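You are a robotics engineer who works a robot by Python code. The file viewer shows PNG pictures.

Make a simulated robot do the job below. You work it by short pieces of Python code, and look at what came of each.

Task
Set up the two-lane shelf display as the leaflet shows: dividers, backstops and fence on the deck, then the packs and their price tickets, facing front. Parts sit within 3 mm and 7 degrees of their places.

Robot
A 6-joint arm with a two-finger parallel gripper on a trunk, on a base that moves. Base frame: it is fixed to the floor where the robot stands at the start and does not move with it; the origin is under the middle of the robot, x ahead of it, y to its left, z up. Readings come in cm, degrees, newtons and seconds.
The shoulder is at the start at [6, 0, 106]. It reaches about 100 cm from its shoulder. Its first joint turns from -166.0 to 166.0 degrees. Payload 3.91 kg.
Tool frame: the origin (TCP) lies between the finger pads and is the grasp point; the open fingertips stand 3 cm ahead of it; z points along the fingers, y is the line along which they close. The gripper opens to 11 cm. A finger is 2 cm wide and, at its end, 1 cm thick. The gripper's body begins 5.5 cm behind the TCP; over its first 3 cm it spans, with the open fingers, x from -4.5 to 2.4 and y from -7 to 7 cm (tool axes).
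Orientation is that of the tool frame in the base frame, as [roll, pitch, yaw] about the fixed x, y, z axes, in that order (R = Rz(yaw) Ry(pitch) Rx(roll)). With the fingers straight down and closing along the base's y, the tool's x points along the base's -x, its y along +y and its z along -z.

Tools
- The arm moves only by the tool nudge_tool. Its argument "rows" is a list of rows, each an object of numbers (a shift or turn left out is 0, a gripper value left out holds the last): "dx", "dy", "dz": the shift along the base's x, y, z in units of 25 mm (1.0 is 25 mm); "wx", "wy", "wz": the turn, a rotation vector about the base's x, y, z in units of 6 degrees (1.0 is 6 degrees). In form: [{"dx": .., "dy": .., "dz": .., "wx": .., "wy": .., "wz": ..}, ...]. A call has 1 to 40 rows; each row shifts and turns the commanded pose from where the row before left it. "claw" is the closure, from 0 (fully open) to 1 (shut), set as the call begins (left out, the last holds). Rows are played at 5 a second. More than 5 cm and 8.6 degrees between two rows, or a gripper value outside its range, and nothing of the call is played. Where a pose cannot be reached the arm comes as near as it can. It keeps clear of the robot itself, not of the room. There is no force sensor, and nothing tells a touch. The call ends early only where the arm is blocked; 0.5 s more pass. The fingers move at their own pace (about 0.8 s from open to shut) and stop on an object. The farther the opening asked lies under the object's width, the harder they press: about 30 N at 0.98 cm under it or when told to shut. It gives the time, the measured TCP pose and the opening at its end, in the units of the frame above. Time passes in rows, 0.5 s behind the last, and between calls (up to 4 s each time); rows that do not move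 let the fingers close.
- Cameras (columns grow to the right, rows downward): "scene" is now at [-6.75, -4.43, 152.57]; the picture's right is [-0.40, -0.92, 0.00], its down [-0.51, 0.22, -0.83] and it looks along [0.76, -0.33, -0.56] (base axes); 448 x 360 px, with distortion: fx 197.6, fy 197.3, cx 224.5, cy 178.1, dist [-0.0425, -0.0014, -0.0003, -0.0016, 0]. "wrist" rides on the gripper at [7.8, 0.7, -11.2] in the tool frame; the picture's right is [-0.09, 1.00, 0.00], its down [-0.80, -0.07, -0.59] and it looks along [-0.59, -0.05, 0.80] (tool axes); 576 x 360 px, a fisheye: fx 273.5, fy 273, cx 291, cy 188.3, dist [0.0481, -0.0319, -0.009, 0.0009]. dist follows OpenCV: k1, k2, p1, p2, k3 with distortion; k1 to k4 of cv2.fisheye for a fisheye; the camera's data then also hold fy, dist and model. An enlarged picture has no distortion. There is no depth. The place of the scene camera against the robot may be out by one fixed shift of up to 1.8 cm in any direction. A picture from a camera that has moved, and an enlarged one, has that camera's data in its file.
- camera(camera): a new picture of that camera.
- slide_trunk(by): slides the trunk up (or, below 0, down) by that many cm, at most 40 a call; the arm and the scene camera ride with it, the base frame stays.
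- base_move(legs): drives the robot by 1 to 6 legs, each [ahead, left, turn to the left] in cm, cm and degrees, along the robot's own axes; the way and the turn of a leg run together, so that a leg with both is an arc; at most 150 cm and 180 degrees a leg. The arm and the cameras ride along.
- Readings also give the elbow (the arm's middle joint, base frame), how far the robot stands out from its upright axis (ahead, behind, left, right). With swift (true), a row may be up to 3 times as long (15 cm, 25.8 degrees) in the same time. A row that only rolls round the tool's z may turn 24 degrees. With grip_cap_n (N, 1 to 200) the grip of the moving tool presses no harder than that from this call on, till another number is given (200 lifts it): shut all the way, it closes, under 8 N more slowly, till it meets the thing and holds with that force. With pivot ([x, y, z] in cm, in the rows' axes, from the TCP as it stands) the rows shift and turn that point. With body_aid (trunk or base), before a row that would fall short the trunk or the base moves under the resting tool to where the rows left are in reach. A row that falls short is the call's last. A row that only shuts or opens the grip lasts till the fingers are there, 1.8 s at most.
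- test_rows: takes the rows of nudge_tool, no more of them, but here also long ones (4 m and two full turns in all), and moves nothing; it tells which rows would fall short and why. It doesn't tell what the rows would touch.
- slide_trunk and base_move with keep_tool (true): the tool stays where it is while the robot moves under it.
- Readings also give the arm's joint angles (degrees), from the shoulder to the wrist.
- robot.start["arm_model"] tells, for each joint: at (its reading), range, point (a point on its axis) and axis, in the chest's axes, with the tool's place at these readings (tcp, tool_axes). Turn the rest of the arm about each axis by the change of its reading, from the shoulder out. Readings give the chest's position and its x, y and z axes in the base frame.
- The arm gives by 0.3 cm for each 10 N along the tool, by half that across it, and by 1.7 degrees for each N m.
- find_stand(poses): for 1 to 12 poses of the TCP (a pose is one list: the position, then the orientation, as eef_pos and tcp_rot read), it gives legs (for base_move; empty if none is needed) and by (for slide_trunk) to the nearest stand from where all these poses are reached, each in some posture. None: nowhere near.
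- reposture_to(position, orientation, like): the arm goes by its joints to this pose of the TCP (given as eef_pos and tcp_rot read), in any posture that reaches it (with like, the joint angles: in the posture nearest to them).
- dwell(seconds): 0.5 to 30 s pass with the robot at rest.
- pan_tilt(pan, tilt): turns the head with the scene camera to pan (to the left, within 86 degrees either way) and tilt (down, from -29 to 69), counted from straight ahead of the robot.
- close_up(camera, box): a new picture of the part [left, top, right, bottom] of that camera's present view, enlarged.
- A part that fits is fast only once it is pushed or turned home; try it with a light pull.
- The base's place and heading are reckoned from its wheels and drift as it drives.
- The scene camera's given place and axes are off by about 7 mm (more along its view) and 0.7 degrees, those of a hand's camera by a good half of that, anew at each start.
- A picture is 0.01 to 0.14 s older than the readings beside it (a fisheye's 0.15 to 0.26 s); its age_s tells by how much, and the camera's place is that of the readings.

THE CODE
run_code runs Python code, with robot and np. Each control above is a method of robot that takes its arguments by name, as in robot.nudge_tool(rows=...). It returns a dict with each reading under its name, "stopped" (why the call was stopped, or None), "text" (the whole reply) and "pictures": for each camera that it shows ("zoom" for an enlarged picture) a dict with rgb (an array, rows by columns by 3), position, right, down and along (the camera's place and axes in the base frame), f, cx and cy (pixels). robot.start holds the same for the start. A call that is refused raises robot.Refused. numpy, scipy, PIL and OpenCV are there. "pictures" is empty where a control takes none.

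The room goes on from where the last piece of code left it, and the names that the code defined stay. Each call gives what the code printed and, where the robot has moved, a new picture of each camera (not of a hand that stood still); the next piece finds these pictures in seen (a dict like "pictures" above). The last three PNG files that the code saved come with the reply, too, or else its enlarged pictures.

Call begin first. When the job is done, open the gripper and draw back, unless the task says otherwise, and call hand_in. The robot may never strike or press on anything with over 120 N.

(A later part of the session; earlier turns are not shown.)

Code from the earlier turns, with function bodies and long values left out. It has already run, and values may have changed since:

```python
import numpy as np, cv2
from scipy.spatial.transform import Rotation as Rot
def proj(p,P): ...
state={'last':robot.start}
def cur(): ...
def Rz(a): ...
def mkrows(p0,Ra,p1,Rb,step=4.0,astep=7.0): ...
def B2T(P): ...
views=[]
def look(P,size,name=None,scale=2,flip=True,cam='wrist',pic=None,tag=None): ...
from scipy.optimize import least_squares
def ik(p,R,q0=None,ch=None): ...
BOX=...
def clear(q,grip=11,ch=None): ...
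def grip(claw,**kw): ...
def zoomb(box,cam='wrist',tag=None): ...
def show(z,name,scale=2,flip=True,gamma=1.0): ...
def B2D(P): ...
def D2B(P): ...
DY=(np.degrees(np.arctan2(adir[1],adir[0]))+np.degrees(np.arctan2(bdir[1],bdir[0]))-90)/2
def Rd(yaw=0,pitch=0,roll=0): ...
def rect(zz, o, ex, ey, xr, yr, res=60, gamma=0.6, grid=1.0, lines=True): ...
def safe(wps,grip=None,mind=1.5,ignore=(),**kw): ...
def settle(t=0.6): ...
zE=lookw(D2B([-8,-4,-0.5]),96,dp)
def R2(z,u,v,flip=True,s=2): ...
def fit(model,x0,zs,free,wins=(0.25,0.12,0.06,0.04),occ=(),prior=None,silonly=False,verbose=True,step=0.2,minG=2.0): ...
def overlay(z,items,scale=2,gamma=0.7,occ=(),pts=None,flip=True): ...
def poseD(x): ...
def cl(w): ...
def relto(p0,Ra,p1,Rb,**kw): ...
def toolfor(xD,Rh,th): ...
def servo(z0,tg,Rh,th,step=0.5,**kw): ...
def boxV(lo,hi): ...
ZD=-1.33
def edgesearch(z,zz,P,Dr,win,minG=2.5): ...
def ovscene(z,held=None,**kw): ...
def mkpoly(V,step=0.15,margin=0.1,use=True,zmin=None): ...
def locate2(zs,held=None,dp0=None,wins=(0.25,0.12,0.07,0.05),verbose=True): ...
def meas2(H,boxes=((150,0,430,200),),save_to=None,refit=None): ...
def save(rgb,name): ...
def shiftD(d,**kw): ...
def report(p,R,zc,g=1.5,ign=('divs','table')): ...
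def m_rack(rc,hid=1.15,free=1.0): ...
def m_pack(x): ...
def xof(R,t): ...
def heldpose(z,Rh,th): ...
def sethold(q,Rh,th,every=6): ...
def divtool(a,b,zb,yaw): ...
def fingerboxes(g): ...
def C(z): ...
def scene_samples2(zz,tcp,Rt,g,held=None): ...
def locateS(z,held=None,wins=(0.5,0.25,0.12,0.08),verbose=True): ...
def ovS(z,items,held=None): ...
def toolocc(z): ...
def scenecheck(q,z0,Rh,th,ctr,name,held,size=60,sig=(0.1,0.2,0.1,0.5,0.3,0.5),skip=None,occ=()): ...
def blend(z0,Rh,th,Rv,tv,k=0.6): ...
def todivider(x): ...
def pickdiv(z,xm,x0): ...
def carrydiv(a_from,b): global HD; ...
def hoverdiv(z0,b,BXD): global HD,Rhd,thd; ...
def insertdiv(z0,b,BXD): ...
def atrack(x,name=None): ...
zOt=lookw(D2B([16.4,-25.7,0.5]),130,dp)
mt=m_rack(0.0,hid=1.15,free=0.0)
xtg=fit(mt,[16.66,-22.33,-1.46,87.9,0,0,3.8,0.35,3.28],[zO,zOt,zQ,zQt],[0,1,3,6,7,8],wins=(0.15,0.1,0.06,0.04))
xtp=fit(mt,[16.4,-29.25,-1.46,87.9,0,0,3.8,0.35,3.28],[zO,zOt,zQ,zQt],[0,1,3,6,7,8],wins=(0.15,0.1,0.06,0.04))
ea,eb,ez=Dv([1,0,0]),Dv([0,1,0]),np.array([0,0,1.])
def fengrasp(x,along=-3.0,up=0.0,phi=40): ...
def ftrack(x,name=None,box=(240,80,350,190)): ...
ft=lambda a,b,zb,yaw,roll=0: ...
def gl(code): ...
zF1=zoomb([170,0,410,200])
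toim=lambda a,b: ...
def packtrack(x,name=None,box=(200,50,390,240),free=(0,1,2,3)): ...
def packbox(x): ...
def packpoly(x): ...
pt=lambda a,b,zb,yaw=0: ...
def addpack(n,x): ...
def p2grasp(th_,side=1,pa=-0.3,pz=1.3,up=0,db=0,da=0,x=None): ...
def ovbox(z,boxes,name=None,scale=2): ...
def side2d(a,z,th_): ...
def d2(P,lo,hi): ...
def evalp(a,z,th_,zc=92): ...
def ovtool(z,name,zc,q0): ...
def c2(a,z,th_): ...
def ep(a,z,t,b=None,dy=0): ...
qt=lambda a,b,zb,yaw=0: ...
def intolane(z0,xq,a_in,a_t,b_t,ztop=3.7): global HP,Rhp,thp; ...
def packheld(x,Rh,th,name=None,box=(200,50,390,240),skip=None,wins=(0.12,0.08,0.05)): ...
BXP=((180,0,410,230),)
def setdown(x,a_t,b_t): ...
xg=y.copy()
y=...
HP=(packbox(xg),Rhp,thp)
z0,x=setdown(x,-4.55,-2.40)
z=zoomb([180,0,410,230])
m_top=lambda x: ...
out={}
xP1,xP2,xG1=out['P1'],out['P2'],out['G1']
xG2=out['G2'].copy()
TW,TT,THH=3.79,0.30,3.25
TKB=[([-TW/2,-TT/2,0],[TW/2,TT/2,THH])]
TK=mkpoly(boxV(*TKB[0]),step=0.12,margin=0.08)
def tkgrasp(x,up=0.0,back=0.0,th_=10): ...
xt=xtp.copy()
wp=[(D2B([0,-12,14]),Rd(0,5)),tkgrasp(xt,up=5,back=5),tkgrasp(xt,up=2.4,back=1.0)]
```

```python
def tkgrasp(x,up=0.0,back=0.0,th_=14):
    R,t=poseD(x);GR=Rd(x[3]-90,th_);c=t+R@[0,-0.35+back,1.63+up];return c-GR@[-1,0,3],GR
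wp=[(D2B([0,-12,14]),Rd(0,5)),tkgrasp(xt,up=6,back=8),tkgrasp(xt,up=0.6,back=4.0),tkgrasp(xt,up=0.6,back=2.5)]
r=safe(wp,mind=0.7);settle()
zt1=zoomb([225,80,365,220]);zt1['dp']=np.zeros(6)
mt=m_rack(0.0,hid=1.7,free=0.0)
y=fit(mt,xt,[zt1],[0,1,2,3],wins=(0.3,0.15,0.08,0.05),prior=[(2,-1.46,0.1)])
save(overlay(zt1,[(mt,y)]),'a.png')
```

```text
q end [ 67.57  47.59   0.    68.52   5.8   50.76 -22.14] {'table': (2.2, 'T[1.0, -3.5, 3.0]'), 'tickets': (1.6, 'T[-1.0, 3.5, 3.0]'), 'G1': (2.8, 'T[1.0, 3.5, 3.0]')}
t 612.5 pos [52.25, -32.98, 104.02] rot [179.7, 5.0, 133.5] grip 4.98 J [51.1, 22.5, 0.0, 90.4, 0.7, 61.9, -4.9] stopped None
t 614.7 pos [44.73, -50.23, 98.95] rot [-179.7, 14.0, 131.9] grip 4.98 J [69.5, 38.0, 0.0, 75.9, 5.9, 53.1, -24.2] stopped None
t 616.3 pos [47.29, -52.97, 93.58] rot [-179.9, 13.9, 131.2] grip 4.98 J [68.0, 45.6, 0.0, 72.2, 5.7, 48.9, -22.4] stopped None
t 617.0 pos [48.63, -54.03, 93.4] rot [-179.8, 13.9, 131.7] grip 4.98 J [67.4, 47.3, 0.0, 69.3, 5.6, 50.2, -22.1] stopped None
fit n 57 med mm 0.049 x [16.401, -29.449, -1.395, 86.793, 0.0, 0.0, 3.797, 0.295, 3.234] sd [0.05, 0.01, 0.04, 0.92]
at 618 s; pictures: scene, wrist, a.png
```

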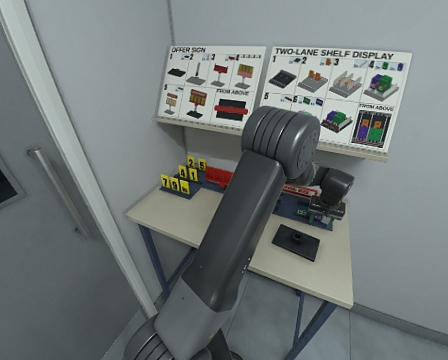

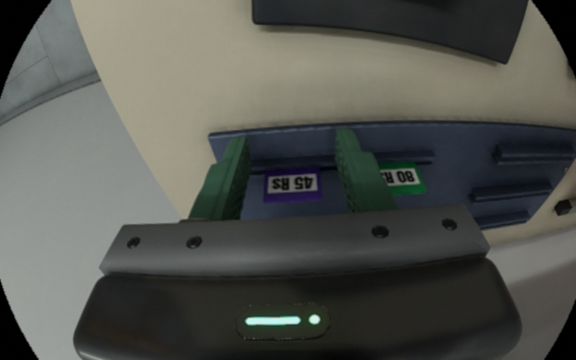

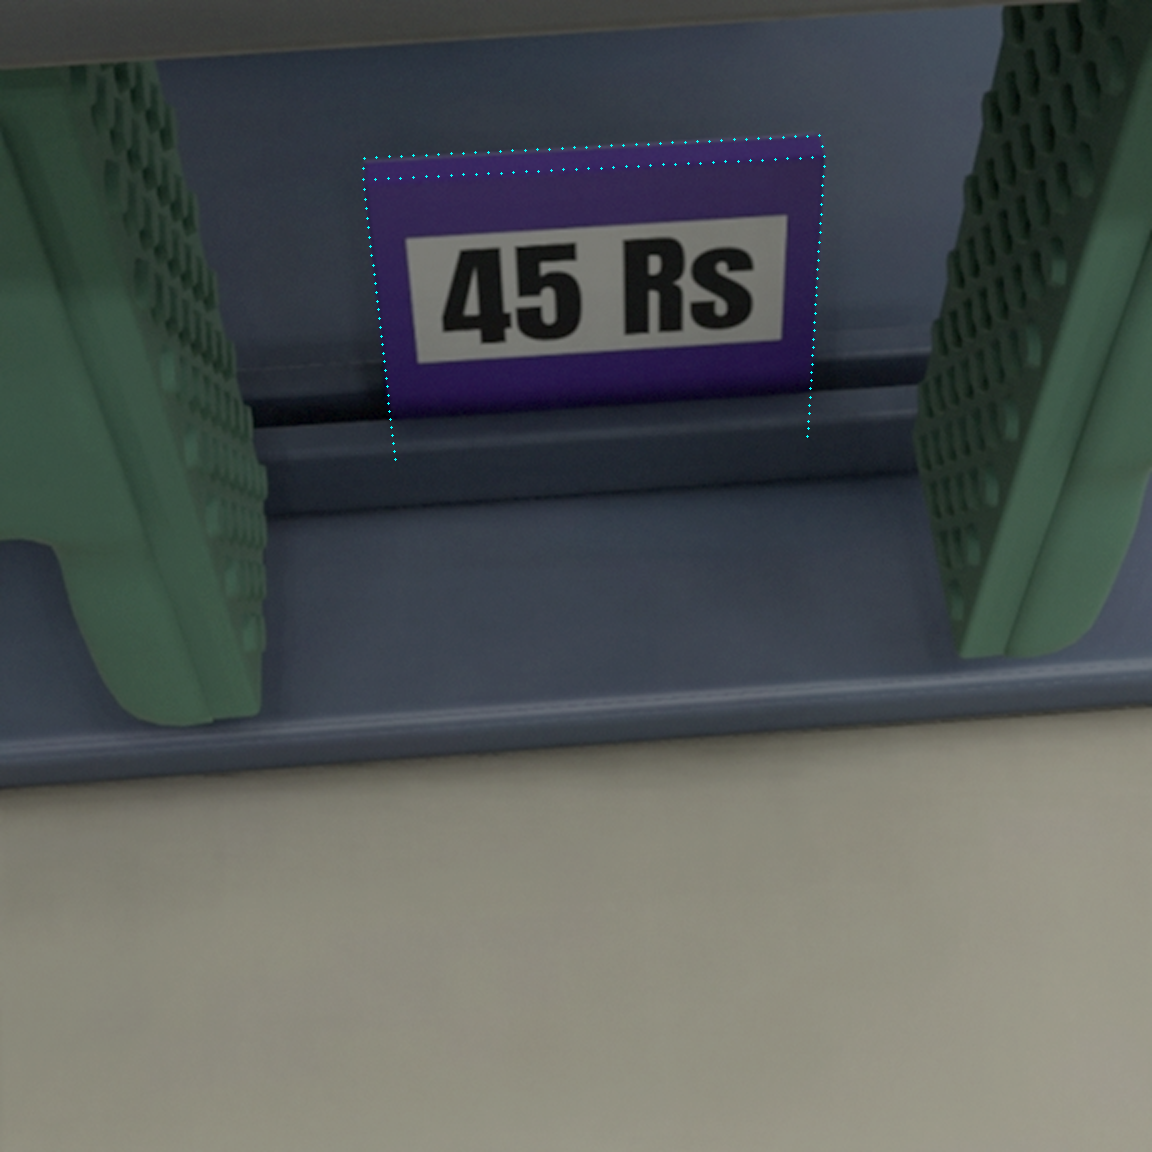

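```python
def m_lab(x):   # x[6:9] ticket sizes, x[9:12] label width, bottom, top
    R,t=poseD(x);return R,t,[([-x[9]/2,x[7]/2,x[10]],[x[9]/2,x[7]/2+0.002,x[11]])],None
def m_tk(hid):
    def m(x):
        R,t=poseD(x);return R,t,[([-x[6]/2,-x[7]/2,0],[x[6]/2,x[7]/2,x[8]]),([-x[9]/2,x[7]/2,x[10]],[x[9]/2,x[7]/2+0.004,x[11]])],(lambda P,bi,ei:(P[:,2]<hid)&(bi==0))
    return m
for nm,x_,pts in (('p',xtp,[(722,504),(990,498),(713,584),(975,577)]),('g',xtg,[(137,517),(407,511),(146,596),(406,590)])):
    R,t=poseD(x_)
    for u,v in pts:
        o_,d_=R2(zOt,u,v);o_=(o_-t)@R;d_=d_@R;print(nm,o_+d_*(0.15-o_[1])/d_[1])
```

```text
p [1.6  0.15 2.66]
p [-1.62  0.15  2.64]
p [1.59 0.15 1.23]
p [-1.65  0.15  1.23]
g [1.61 0.15 2.7 ]
g [-1.63  0.15  2.67]
g [1.6  0.15 1.28]
g [-1.61  0.15  1.25]
at 618 s; pictures: none, as the robot has not moved
```

```python
LB=[1.61,1.25,2.66]
def tksegs(bottom=False,zmin=1.8,sides=True):
    w,l0,l1=LB;y=TT/2
    S=[([-w,y,l0],[w,y,l0]),([-w,y,l1],[w,y,l1]),([-w,y,l0],[-w,y,l1]),([w,y,l0],[w,y,l1]),([-TW/2,-y,THH],[TW/2,-y,THH])]
    if sides: S+=[([s*TW/2,y,zmin],[s*TW/2,y,THH]) for s in (-1,1)]
    if bottom: S+=[([-TW/2,y,0],[TW/2,y,0])]+[([s*TW/2,y,0],[s*TW/2,y,1.0]) for s in (-1,1)]
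    P=[];D_=[]
    for a,b in S:
        a,b=np.array(a,float),np.array(b,float);L=np.linalg.norm(b-a);n=max(2,int(L/0.1))
        for t in np.linspace(0.12/L,1-0.12/L,n): P.append(a+t*(b-a));D_.append((b-a)/L)
    return np.array(P),np.array(D_)
def fitseg(PD,R,t,zs,sig,wins=(0.12,0.07,0.04),piv=(0,0,2.0),verbose=True):
    P0,D0=PD;x=np.zeros(6);sig=np.array(sig,float);piv=np.array(piv)
    def pose(x):
        Rc=R@Rot.from_rotvec(x[3:],degrees=True).as_matrix();return Rc,t+R@(x[:3]+piv)-Rc@piv
    for win in wins:
        data=[]
        for z in zs:
            Rc,tc=pose(x);uv=proj(C(z),P0@Rc.T+tc);h,w=z['rgb'].shape[:2];k=(uv>10).all(1)&(uv[:,0]<w-10)&(uv[:,1]<h-10);P,Dr=P0[k],D0[k]
            ok,m,n,sc,g=edgesearch(z,C(z),P@Rc.T+tc,Dr@Rc.T,win);data.append((C(z),P[ok],m[ok],n[ok],sc,np.sqrt(np.minimum(g[ok]/12,1))))
        def res(x):
            Rc,tc=pose(x);return np.concatenate([((proj(zz,P@Rc.T+tc)-m)*n).sum(1)/sc for zz,P,m,n,sc,wt in data])
        wt=np.concatenate([d[5] for d in data])
        for it in range(4):
            w=wt/np.sqrt(1+(res(x)/max(win/3,0.015))**2);s=least_squares(lambda y:np.r_[w*res(y)/0.02,y/sig],x,method='lm');x=s.x
    if verbose: print('fitseg n',len(wt),'med mm',round(float(np.median(np.abs(res(x)))*10),3),'corr',x,'sd',np.sqrt(np.diag(np.linalg.inv(s.jac.T@s.jac))))
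    return pose(x)
def ovseg(z,PD,R,t,base=None):
    im=(overlay(z,[],flip=False,gamma=0.6) if base is None else (base[::-1,::-1].copy() if z['cam']=='wrist' else base.copy()))
    for u,v in proj(C(z),PD[0]@R.T+t): cv2.circle(im,(int(round((u+.5)*2-.5)),int(round((v+.5)*2-.5))),1,(255,0,0),-1)
    return im[::-1,::-1].copy() if z['cam']=='wrist' else im
def tktrack(x,name=None,box=(245,100,345,200),wins=(0.25,0.12,0.07,0.04)):
    z=zoomb(box);z['dp']=np.zeros(6);PD=tksegs()
    Rv,tv=fitseg(PD,*poseD(x),[z],[0.2,0.15,0.12,0.3,0.1,0.4],wins=wins);y=xof(Rv,tv);zz=C(z);Rh,th=zz['R'].T@Rv,zz['R'].T@(tv-zz['tcp'])
    print(y,'finger corner in ticket',(np.array([-1,0,3])-th)@Rh,'(aim 0,-0.35,1.63) width axis',np.round(Rh[:,0],3))
    if name: save(ovseg(z,PD,Rv,tv),name)
    return z,y,Rh,th
xt=np.r_[y[:3],88.0,0,0]
z,y,Rh,th=tktrack(xt,box=(245,140,345,230))
r=grip(cl(4.7))
p,R=tkgrasp(np.r_[y[:3],88.0,0,0],up=0.4,back=0.0);relto(C(z)['tcp'],C(z)['R'],p,R,step=0.5);settle()
z,y,Rh,th=tktrack(np.r_[y[:3],88.0,0,0],'a.png')
```

```text
fitseg n 157 med mm 0.045 corr [-0.    0.02 -0.03  0.19 -0.03 -0.35] sd [0.   0.02 0.02 0.21 0.09 0.21]
[ 16.38 -29.45  -1.43  87.65  -0.03   0.19] finger corner in ticket [0.22 2.22 2.07] (aim 0,-0.35,1.63) width axis [-0.01  1.   -0.  ]
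  move D [ 2.56 -0.32 -0.05] turn D [ 0.14 -0.01 -0.17]
fitseg n 157 med mm 0.023 corr [ 0.09 -0.15 -0.01  0.12 -0.01 -0.15] sd [0.   0.02 0.02 0.19 0.09 0.18]
[ 16.52 -29.37  -1.44  87.85  -0.01   0.12] finger corner in ticket [ 0.01 -0.33  2.16] (aim 0,-0.35,1.63) width axis [-0.  1.  0.]
at 621 s; pictures: scene, wrist, a.png
```

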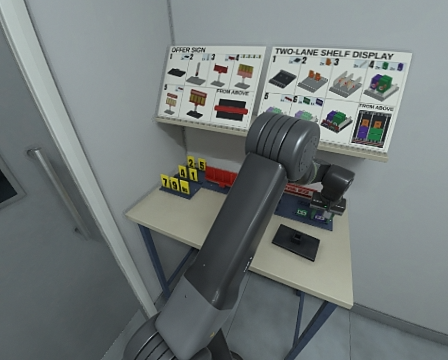

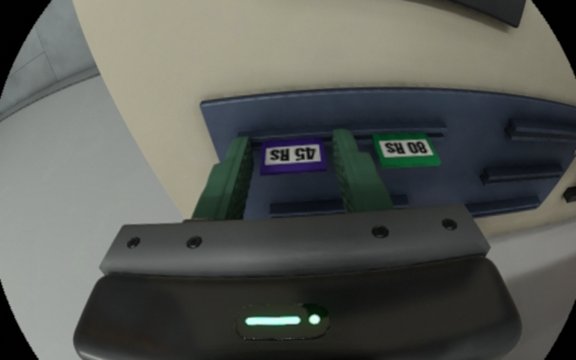

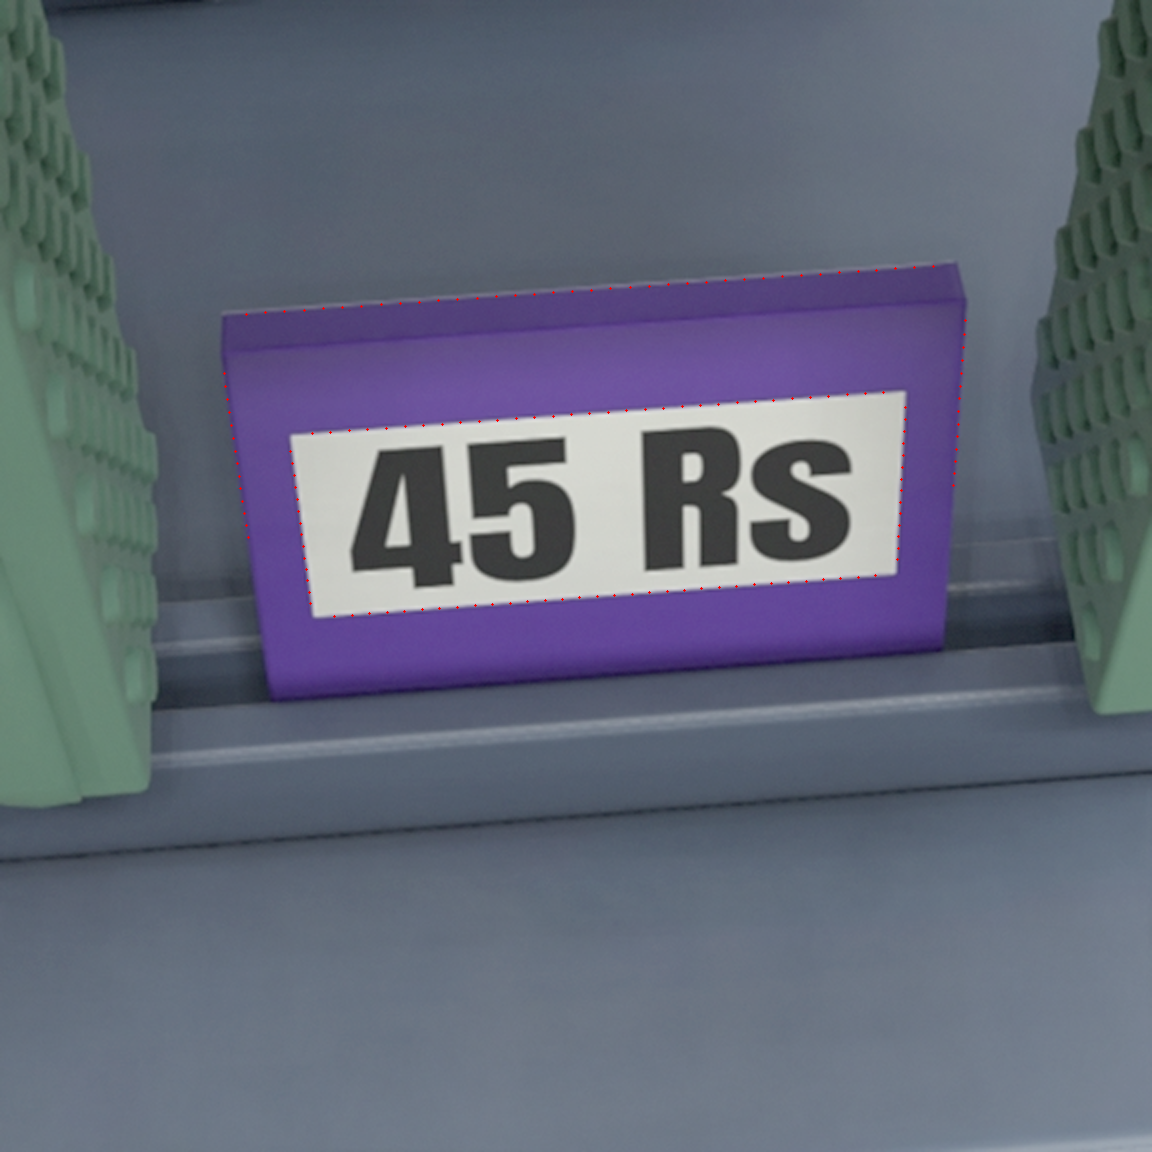

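```python
e=(np.array([-1,0,3])-th)@Rh
shiftD([0.02,0,1.65-e[2]],step=0.2);settle()
z,y,Rh,th=tktrack(np.r_[y[:3],87.85,0,0],box=(235,100,355,220))
zz=C(z);g=state['last']['grip_width']
pts=np.array([zz['tcp']+zz['R']@[sx,sy*g/2,zt] for sx in (-1,1) for sy in (-1,1) for zt in (3,1.5)])
im=overlay(z,[],pts=pts,gamma=0.6);save(im,'a.png')
zs=look(D2B([16,-29,2]),30,'b.png',cam='scene')
```

```text
shift [ 0.02  0.   -0.51]
fitseg n 157 med mm 0.027 corr [ 0.11 -0.07 -0.03  0.11  0.01  0.01] sd [0.   0.02 0.02 0.19 0.09 0.18]
[ 16.59 -29.27  -1.46  87.86   0.01   0.11] finger corner in ticket [-0.03 -0.36  1.67] (aim 0,-0.35,1.63) width axis [-0.  1.  0.]
at 623 s; pictures: scene, wrist, a.png, b.png
```

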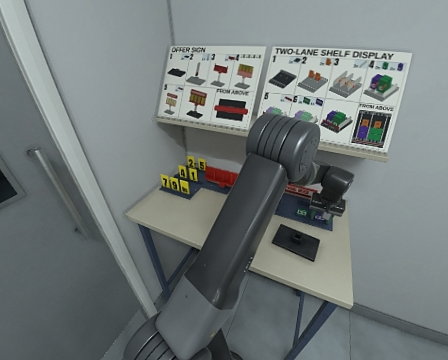

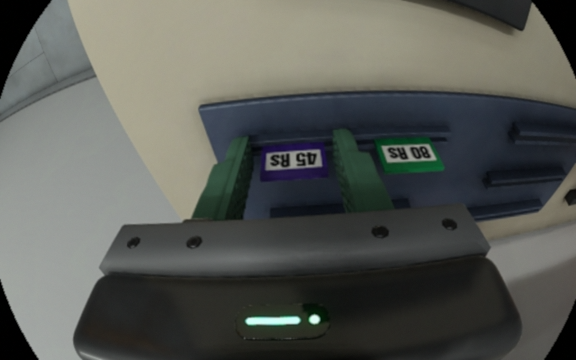

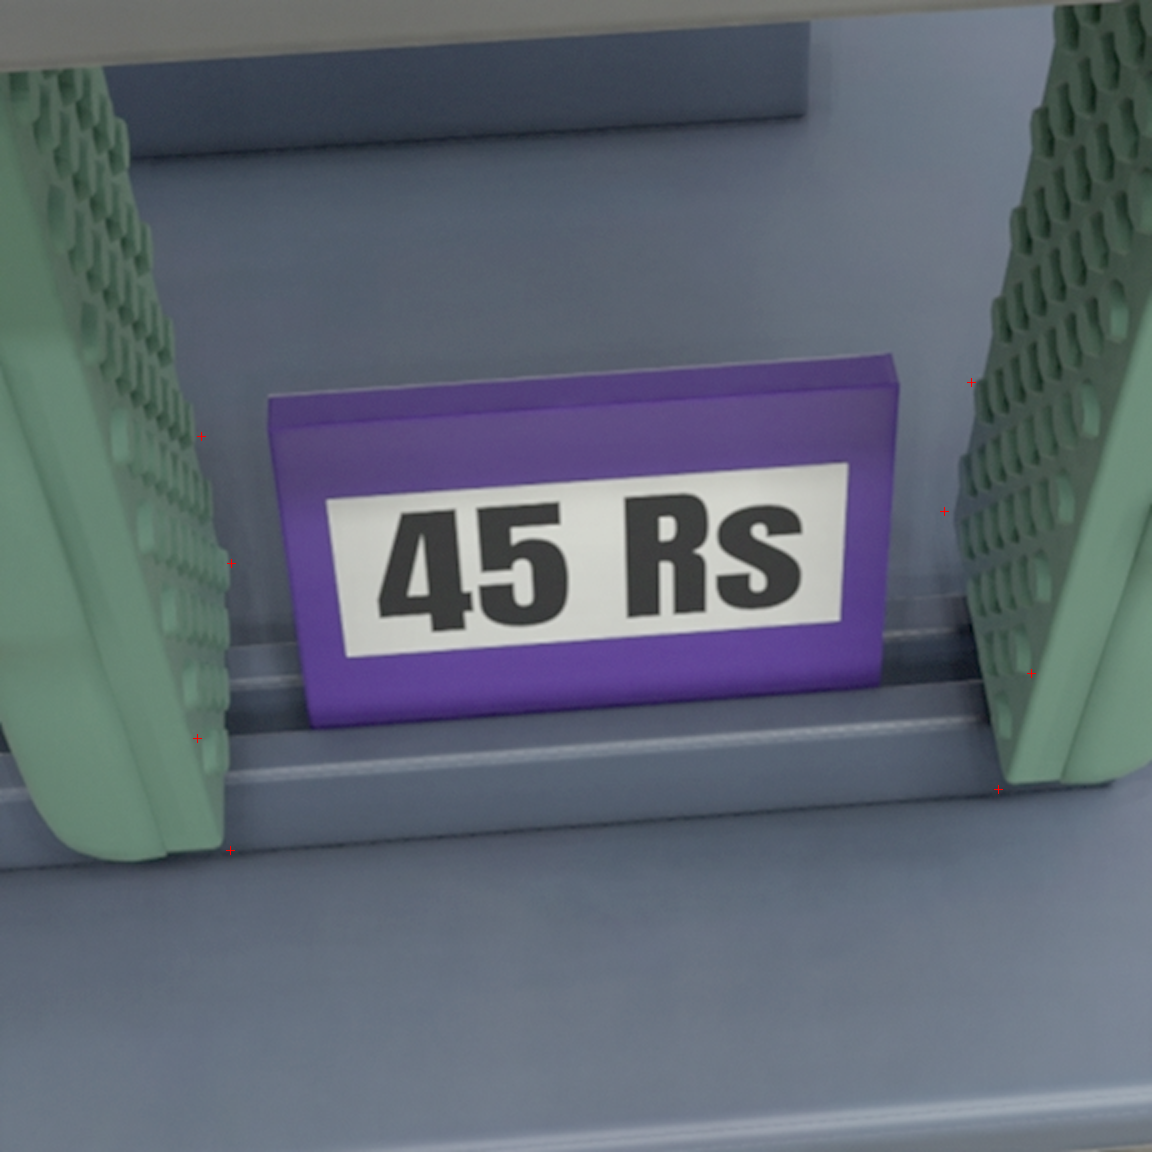

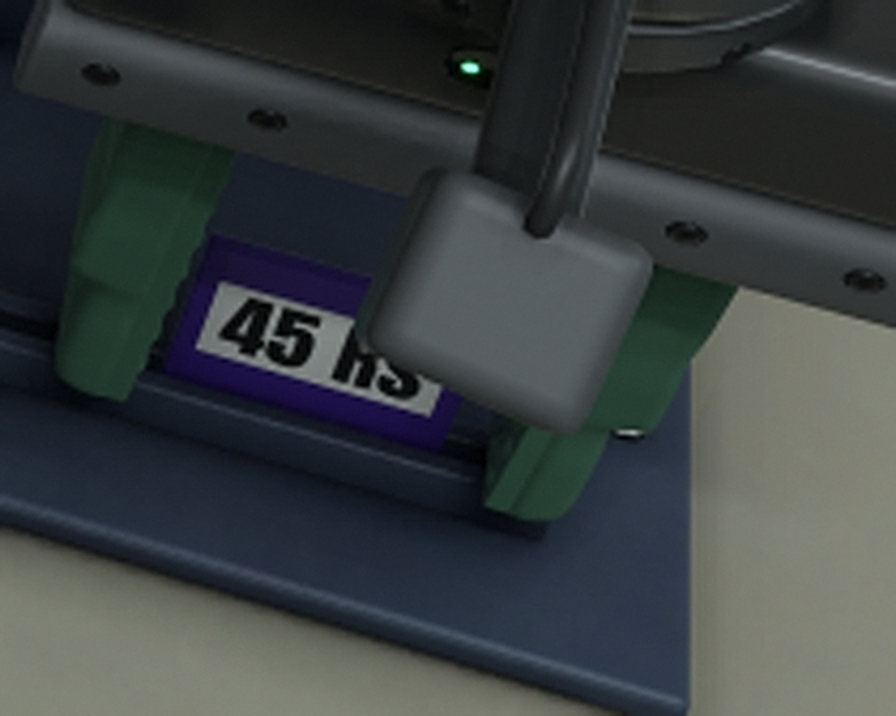

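```python
r=grip(cl(4.1));r=grip(1.0,grip_cap_n=16);settle();print(state['last']['grip_width'])
def tkheld(Rh,th,name=None,bottom=True,box=(245,100,345,200),wins=(0.15,0.08,0.04),sig=(0.1,0.1,0.1,2,0.5,1.0)):
    z=zoomb(box);z['dp']=np.zeros(6);PD=tksegs(bottom=bottom,sides=False)
    Rv,tv=fitseg(PD,*heldpose(z,Rh,th),[z],sig,wins=wins);zz=C(z);Rh,th=zz['R'].T@Rv,zz['R'].T@(tv-zz['tcp'])
    print('  finger corner in ticket',(np.array([-1,0,3])-th)@Rh,'turn vs nominal',Rot.from_matrix(Rh.T@Rd(0,14).T@Rz(DY+90)).as_rotvec(degrees=True))
    if name: save(ovseg(z,PD,Rv,tv),name)
    return Rh,th
Rht,tht=tkheld(Rh,th,'a.png',bottom=False)
shiftD([0,0,1.45],step=0.25);settle()
Rht,tht=tkheld(Rht,tht,'b.png')
```

```text
3.7
fitseg n 129 med mm 0.014 corr [-0.04 -0.05 -0.    0.08  0.01  0.06] sd [0.   0.02 0.03 0.28 0.35 0.4 ]
  finger corner in ticket [ 0.01 -0.32  1.67] turn vs nominal [-0.4  -0.11  0.18]
  shift [0.   0.   1.45]
fitseg n 186 med mm 0.03 corr [-0.   -0.   -0.01  0.81 -0.06  0.06] sd [0.   0.02 0.02 0.17 0.19 0.24]
  finger corner in ticket [ 0.01 -0.32  1.69] turn vs nominal [-1.21 -0.04  0.13]
at 629 s; pictures: scene, wrist, a.png, b.png
```

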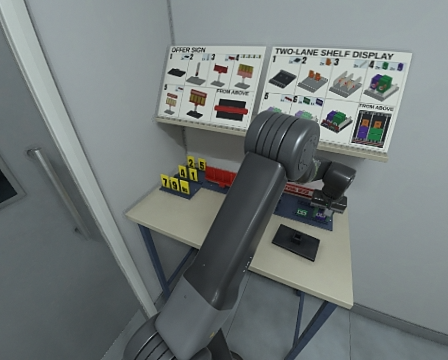

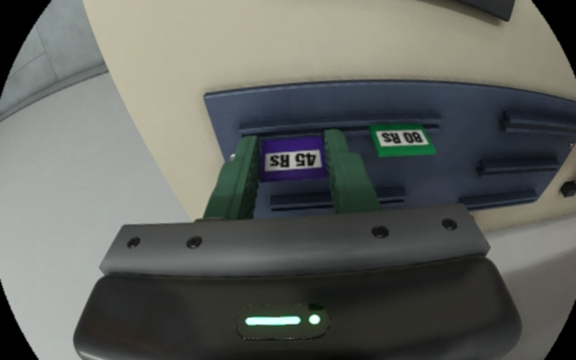

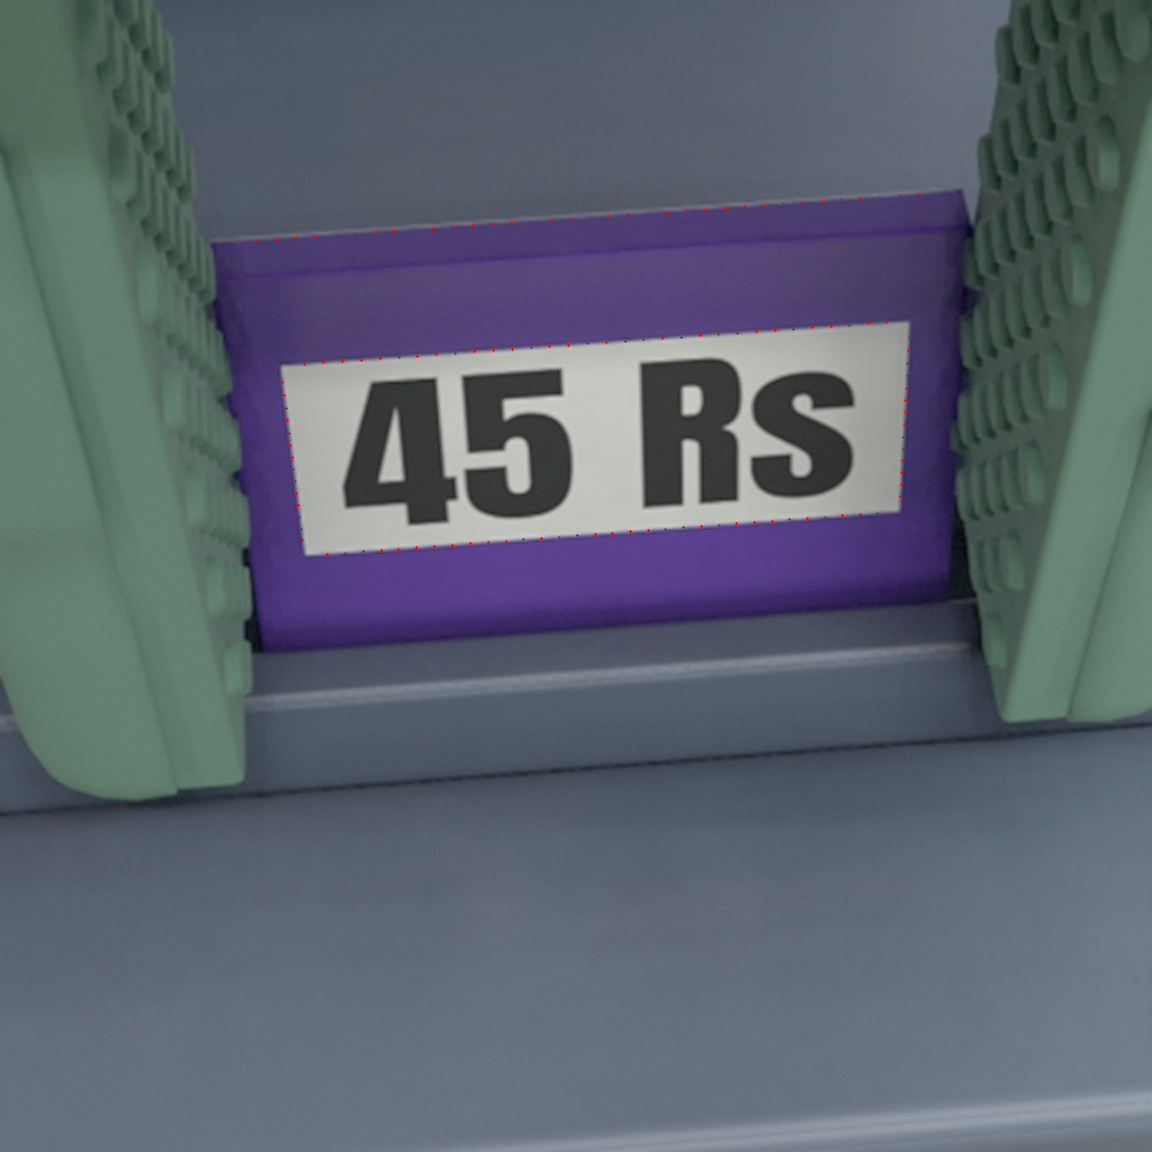

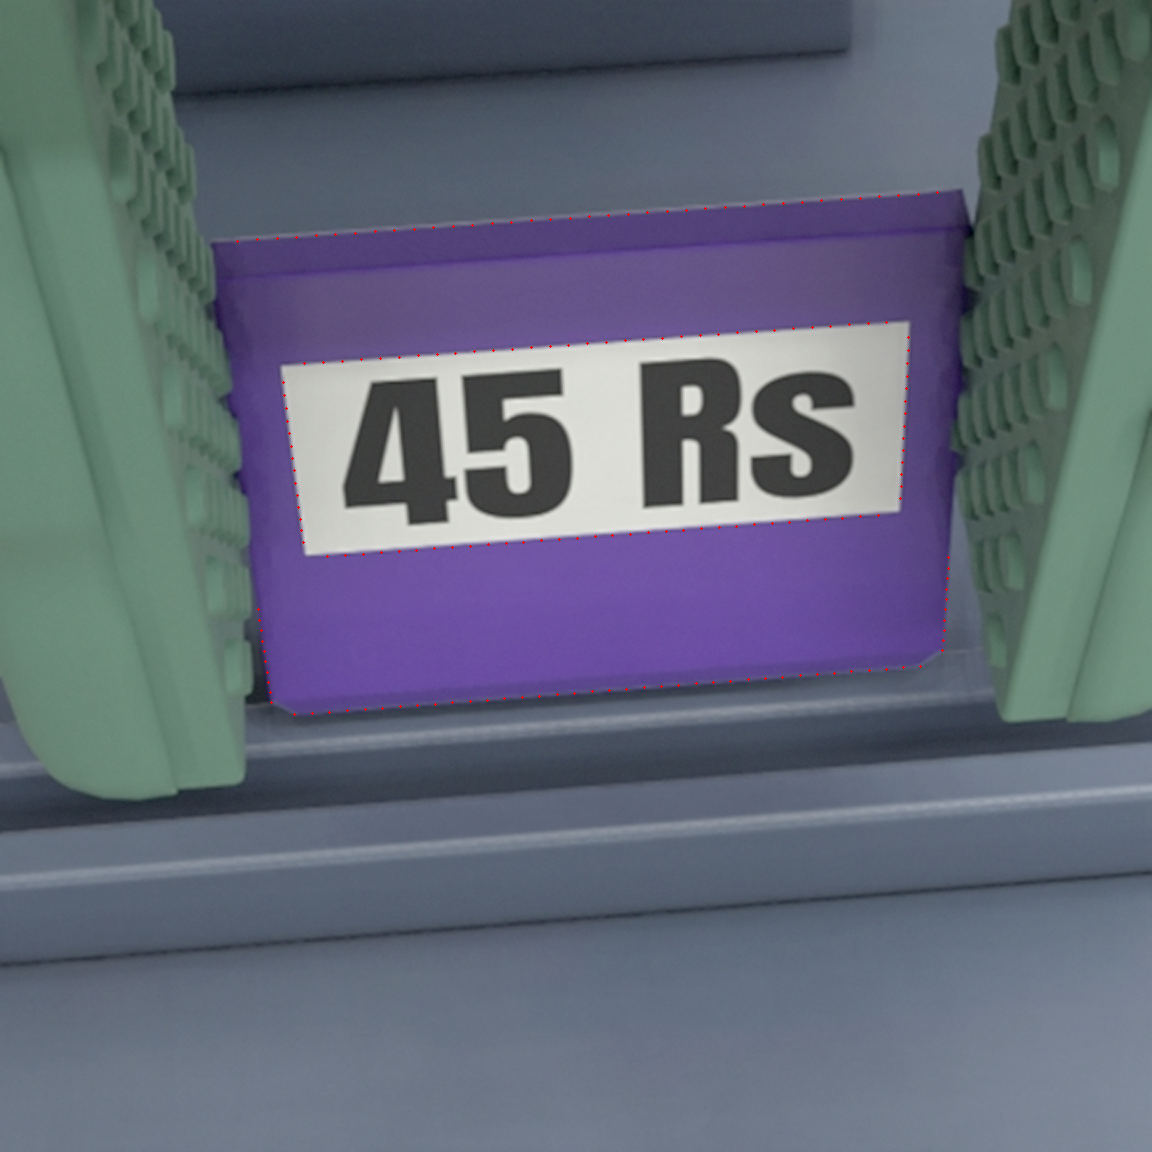

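```python
Rht,tht=tkheld(Rh,th,bottom=False,sig=(0.1,0.1,0.1,0.5,0.3,0.5))
sethold(TK,Rht,tht,every=6);HT=(TKB,Rht,tht)
P=np.array([B2T(D2B([a,b,z_])) for a in (16.4,16.9) for b in (-24.3,-20.3) for z_ in (-2,1.85)]);BOX['tickets']=(P.min(0).tolist(),P.max(0).tolist())
tt=lambda a,b,zb,yaw=90: toolfor([a,b,zb,yaw,0,0],Rht,tht)
shiftD([-2.5,0,0.2],step=0.8)
wp=[tt(9,-28,4.5,88),tt(-9,-14,4.5),tt(-10.5,-6,3.5),tt(-10.2,3.195,3.0),tt(-9.3,3.195,0.6)]
r=safe(wp,mind=0.3,step=3)
BXT=((215,50,375,210),(120,40,280,200),(320,40,480,200))
z0,x=meas2(HT,BXT);save(ovseg(z0,tksegs(True),*heldpose(z0,Rht,tht),base=ovscene(z0,HT)),'a.png')
```

```text
fitseg n 129 med mm 0.014 corr [-0.04 -0.04  0.    0.05  0.01  0.05] sd [0.   0.02 0.02 0.25 0.24 0.28]
  finger corner in ticket [ 0.01 -0.32  1.67] turn vs nominal [-0.37 -0.11  0.2 ]
  shift [-2.5  0.   0.2]
q end [ 23.12  16.31   0.   122.28 -11.81  28.62  33.01] {'table': (2.5, 'T[-0.2, -1.9, 4.5]'), 'deck': (0.4, 'T[-0.2, -1.9, 4.5]'), 'dL': (1.6, 'T[-1.0, 2.8, 3.0]'), 'dM': (1.5, 'T[-1.0, -2.8, 3.0]'), 'socket': (2.3, 'T[-0.2, -1.9, 4.5]'), 'dR': (2.7, 'T[-0.5, 1.9, 4.4]'), 'fence': (0.7, 'T[-1.0, -2.8, 3.0]'), 'G2': (2.9, 'T[-1.0, -2.8, 3.0]')}
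t 631.0 pos [45.85, -49.62, 98.72] rot [179.9, 14.2, 131.5] grip 3.7 J [68.4, 37.9, 0.0, 76.3, 6.2, 52.5, -23.1] stopped None
t 633.0 pos [43.43, -26.83, 98.93] rot [179.7, 14.6, 133.5] grip 3.7 J [57.2, 13.0, 0.0, 113.5, 4.7, 39.3, -13.9] stopped None
t 634.8 pos [48.57, -20.42, 97.88] rot [-180.0, 14.5, 133.9] grip 3.7 J [41.0, 10.4, 0.0, 120.3, -2.2, 35.0, 6.7] stopped None
t 636.1 pos [55.3, -14.25, 97.35] rot [179.7, 14.3, 133.4] grip 3.7 J [22.8, 11.8, 0.0, 121.3, -9.9, 34.1, 31.5] stopped None
t 636.8 pos [55.97, -14.95, 94.95] rot [-179.8, 14.4, 134.0] grip 3.7 J [23.4, 16.4, 0.0, 122.2, -12.0, 28.6, 32.6] stopped None
locate2 n 95 med mm 0.108 dp [-0.15 -0.01 -0.11] [-0.03  0.01  0.04]
  part at [-9.18  3.09  0.63 90.28  0.23 -0.03]
at 637 s; pictures: scene, wrist, a.png
```

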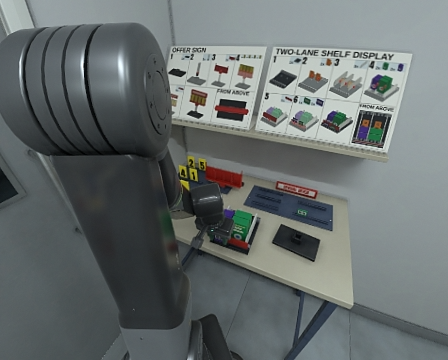

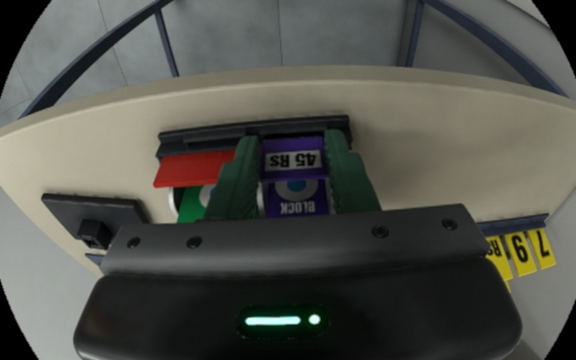

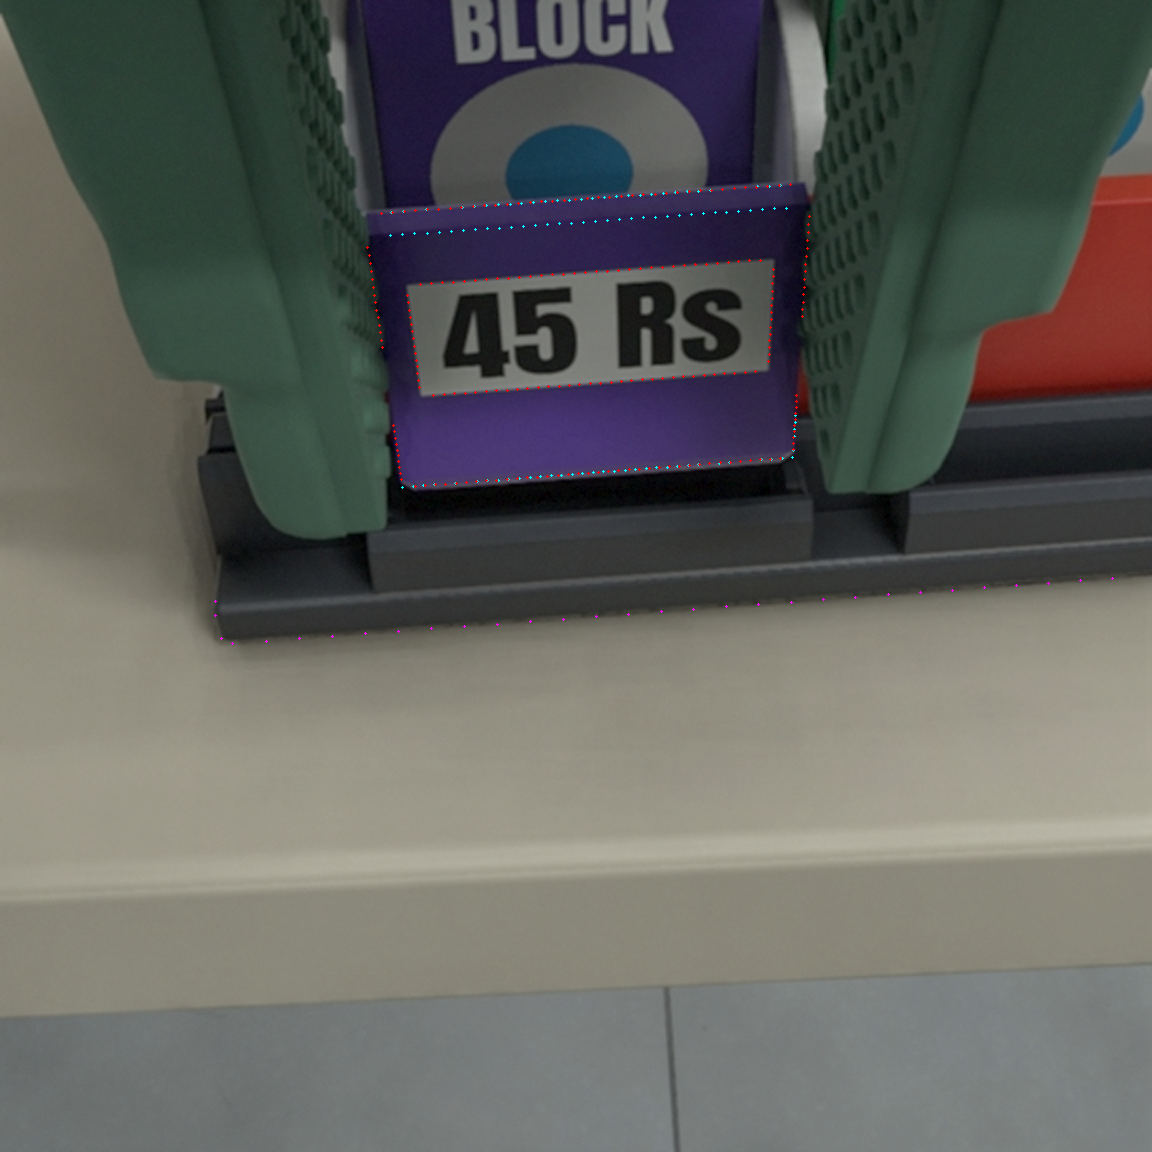

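```python
zs3=views[-3:]
save(np.hstack([ovscene(zs3[1],HT),ovscene(zs3[2],HT)]),'a.png')
zTop=[v for v in views if v['cam']=='wrist' and abs(B2D(v['tcp'])[2]-11.2)<0.4 and abs(B2D(v['tcp'])[0]+6.4)<0.4][-1]
imA=rect(C(zF1),D2B([-9.10,0,0]),-eb,ez,(-7.8,7.8),(-2.6,1.2),res=100,gamma=0.45,grid=0.5)
imB=rect(C(zE),D2B([-9.10,0,0]),-eb,ez,(-7.8,7.8),(-2.6,1.2),res=100,gamma=0.45,grid=0.5)
imC=rect(C(zs3[0]),D2B([-9.10,0,0]),-eb,ez,(-7.8,7.8),(-2.6,1.2),res=100,gamma=0.45,grid=0.5)
imD=rect(C(zs3[1]),D2B([-9.10,0,0]),-eb,ez,(-7.8,7.8),(-2.6,1.2),res=100,gamma=0.45,grid=0.5)
save(np.vstack([imA,imB,imC,imD]),'b.png')
```

```text
at 637 s; pictures: a.png, b.png
```

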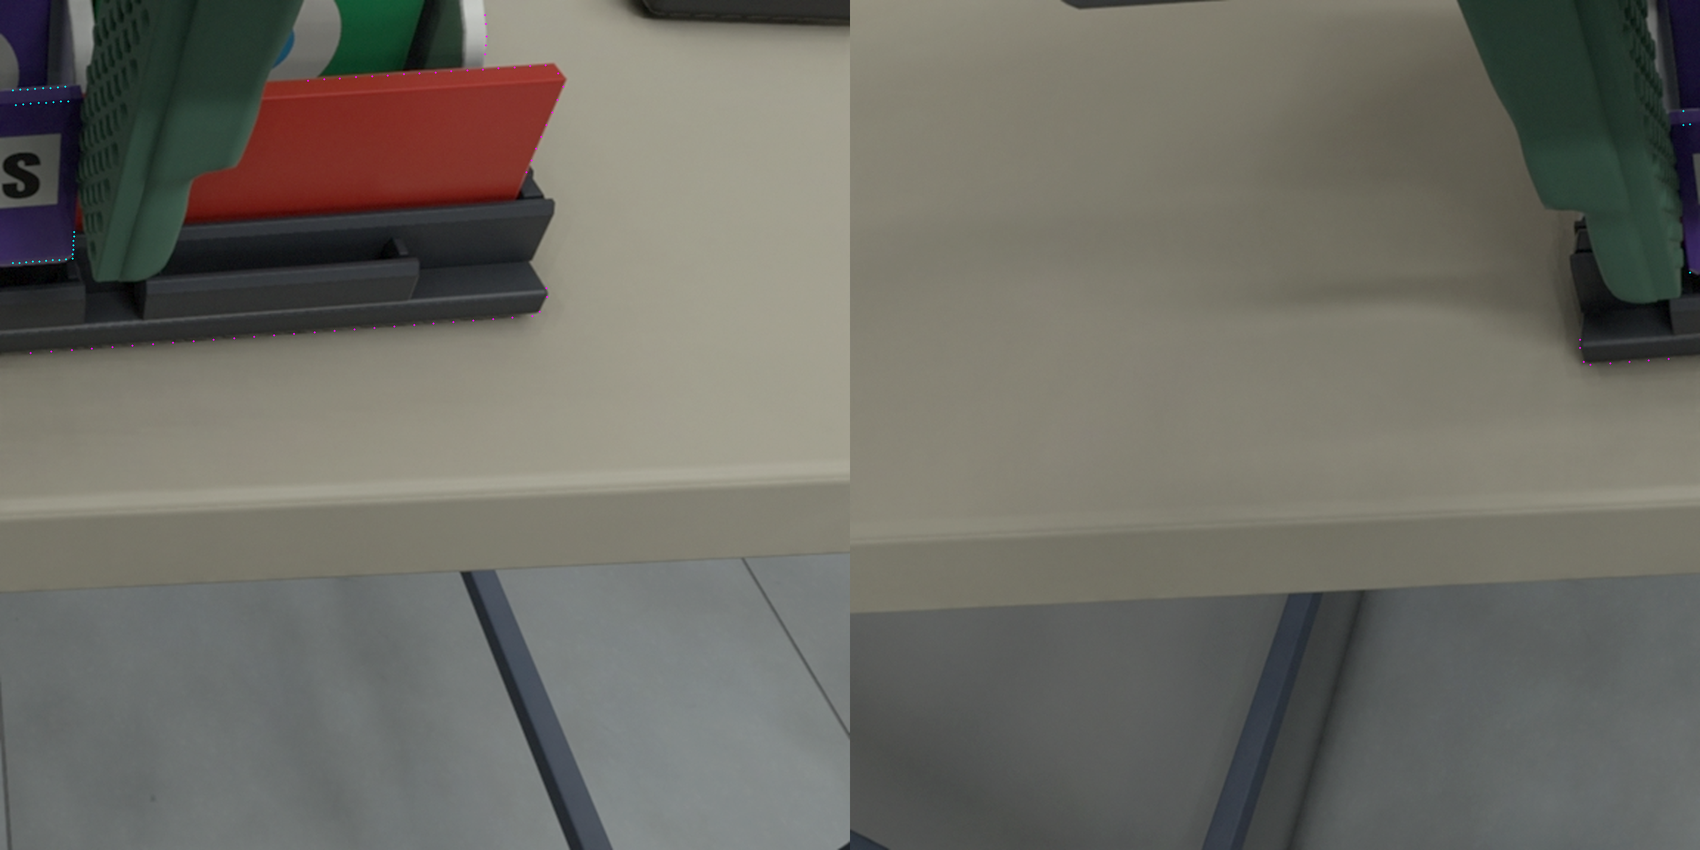

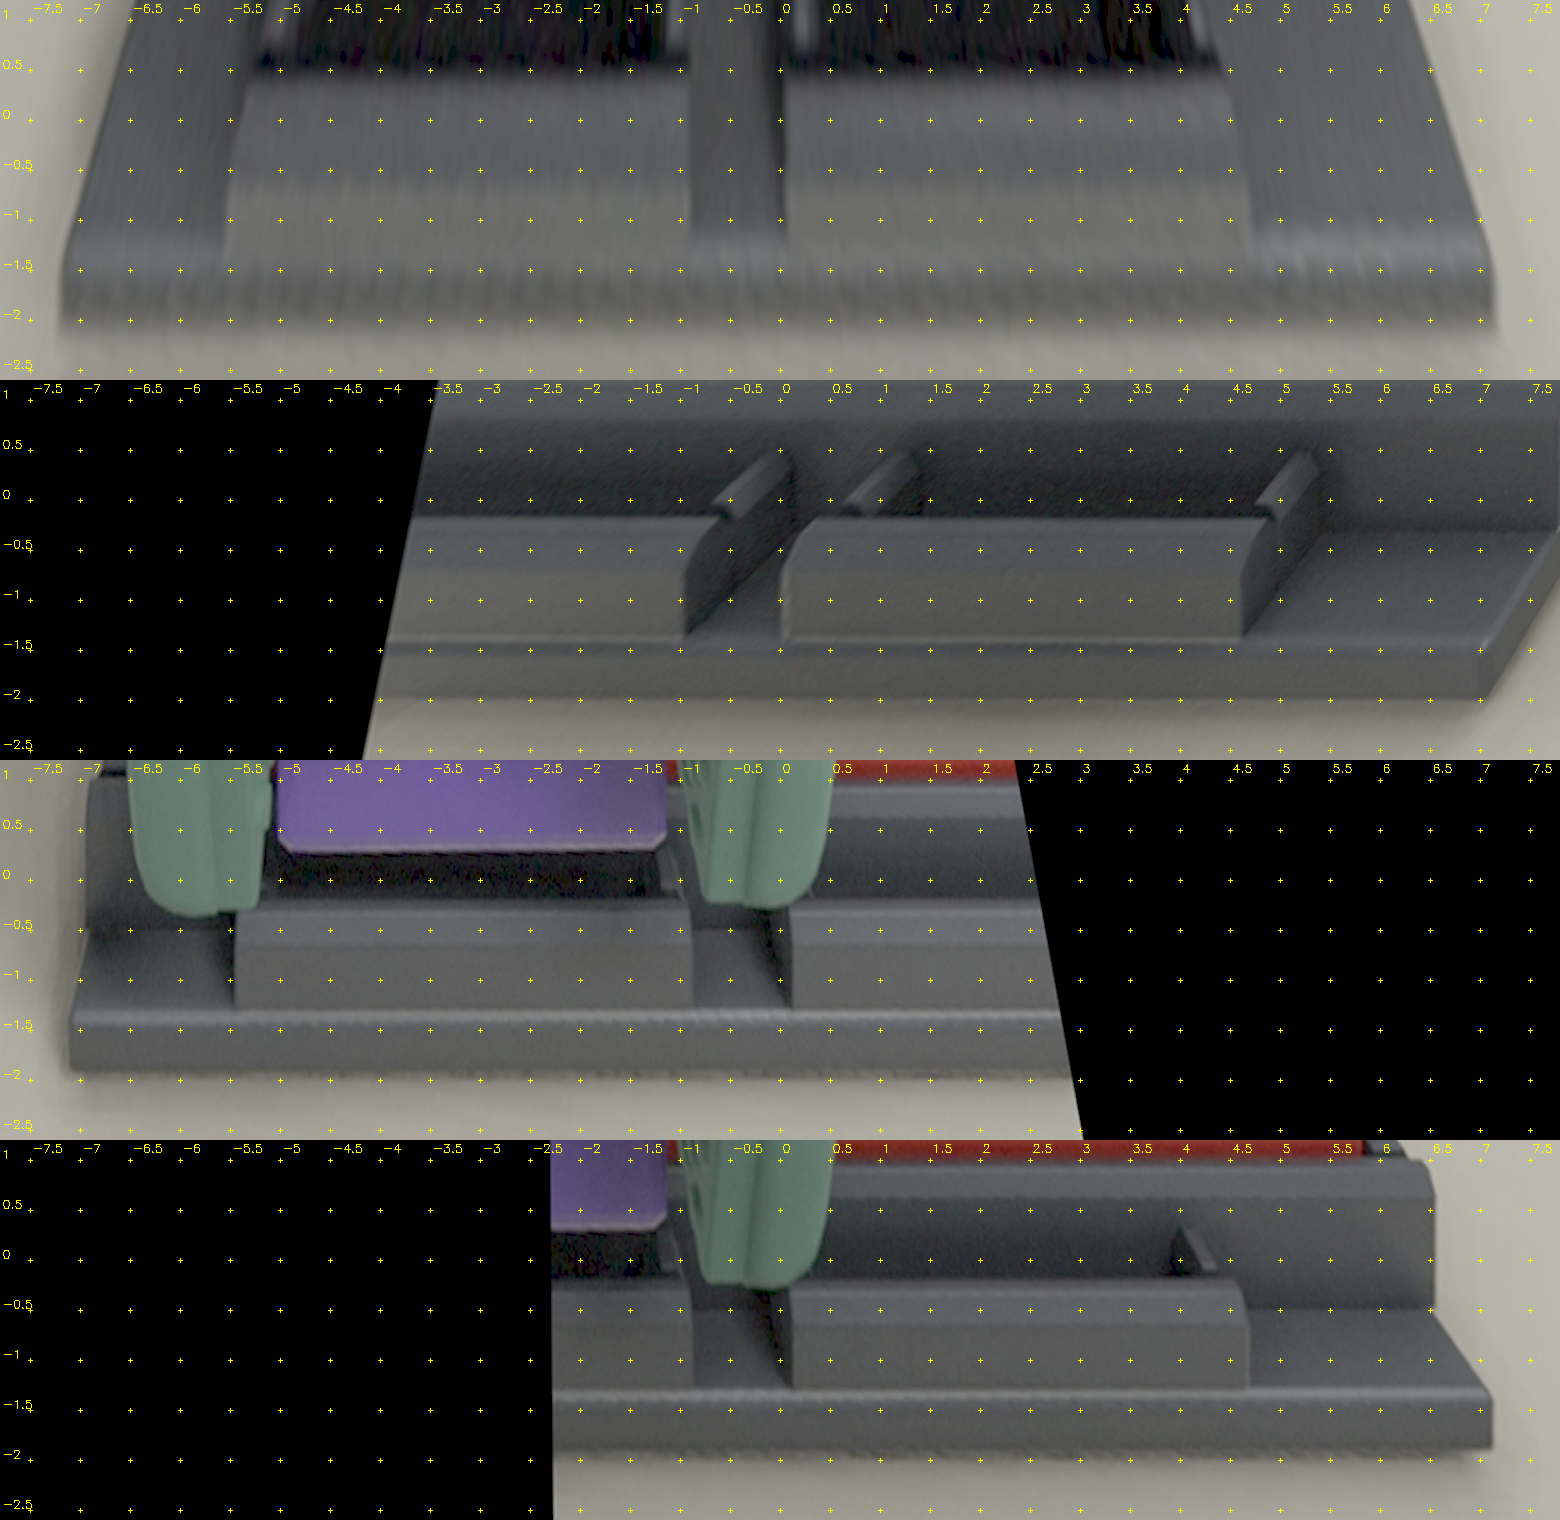

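```python
def tkview(z0,name=None):
    im=ovseg(z0,tksegs(False,sides=False),*heldpose(z0,Rht,tht),base=overlay(z0,[],gamma=0.5))
    if name: save(im,name)
    return im
servo(z0,[-8.78,3.18,0.3,90,0,0],Rht,tht,step=0.25);z0,x=meas2(HT,BXT)
shiftD([(-8.68-x[0])*0.8,(3.18-x[1])*0.7,-0.25-x[2]],step=0.15);z0,x=meas2(HT,BXT)
print('arm reading says',xof(cur()[1]@Rht,cur()[0]+cur()[1]@tht))
zc_=zoomb([245,95,345,195]);zc_['dp']=z0['dp'];tkview(zc_,'a.png')
zs=look(D2B([-8.5,3,1]),34,cam='scene');show(zs,'b.png',gamma=0.6)
```

```text
move D [ 0.4   0.08 -0.33] turn D [ 0.23  0.03 -0.28]
locate2 n 93 med mm 0.119 dp [-0.07 -0.09 -0.04] [-0.02 -0.02  0.  ]
  part at [-8.78  3.18  0.28 89.77 -0.14  0.16]
  shift [ 0.08 -0.   -0.53]
locate2 n 113 med mm 0.154 dp [-0.09 -0.01 -0.12] [-0.06 -0.    0.03]
  part at [-8.68  3.18 -0.35 89.7  -0.12  0.16]
arm reading says [-8.75  3.21 -0.17 89.76 -0.18  0.27]
at 641 s; pictures: scene, wrist, a.png, b.png
```

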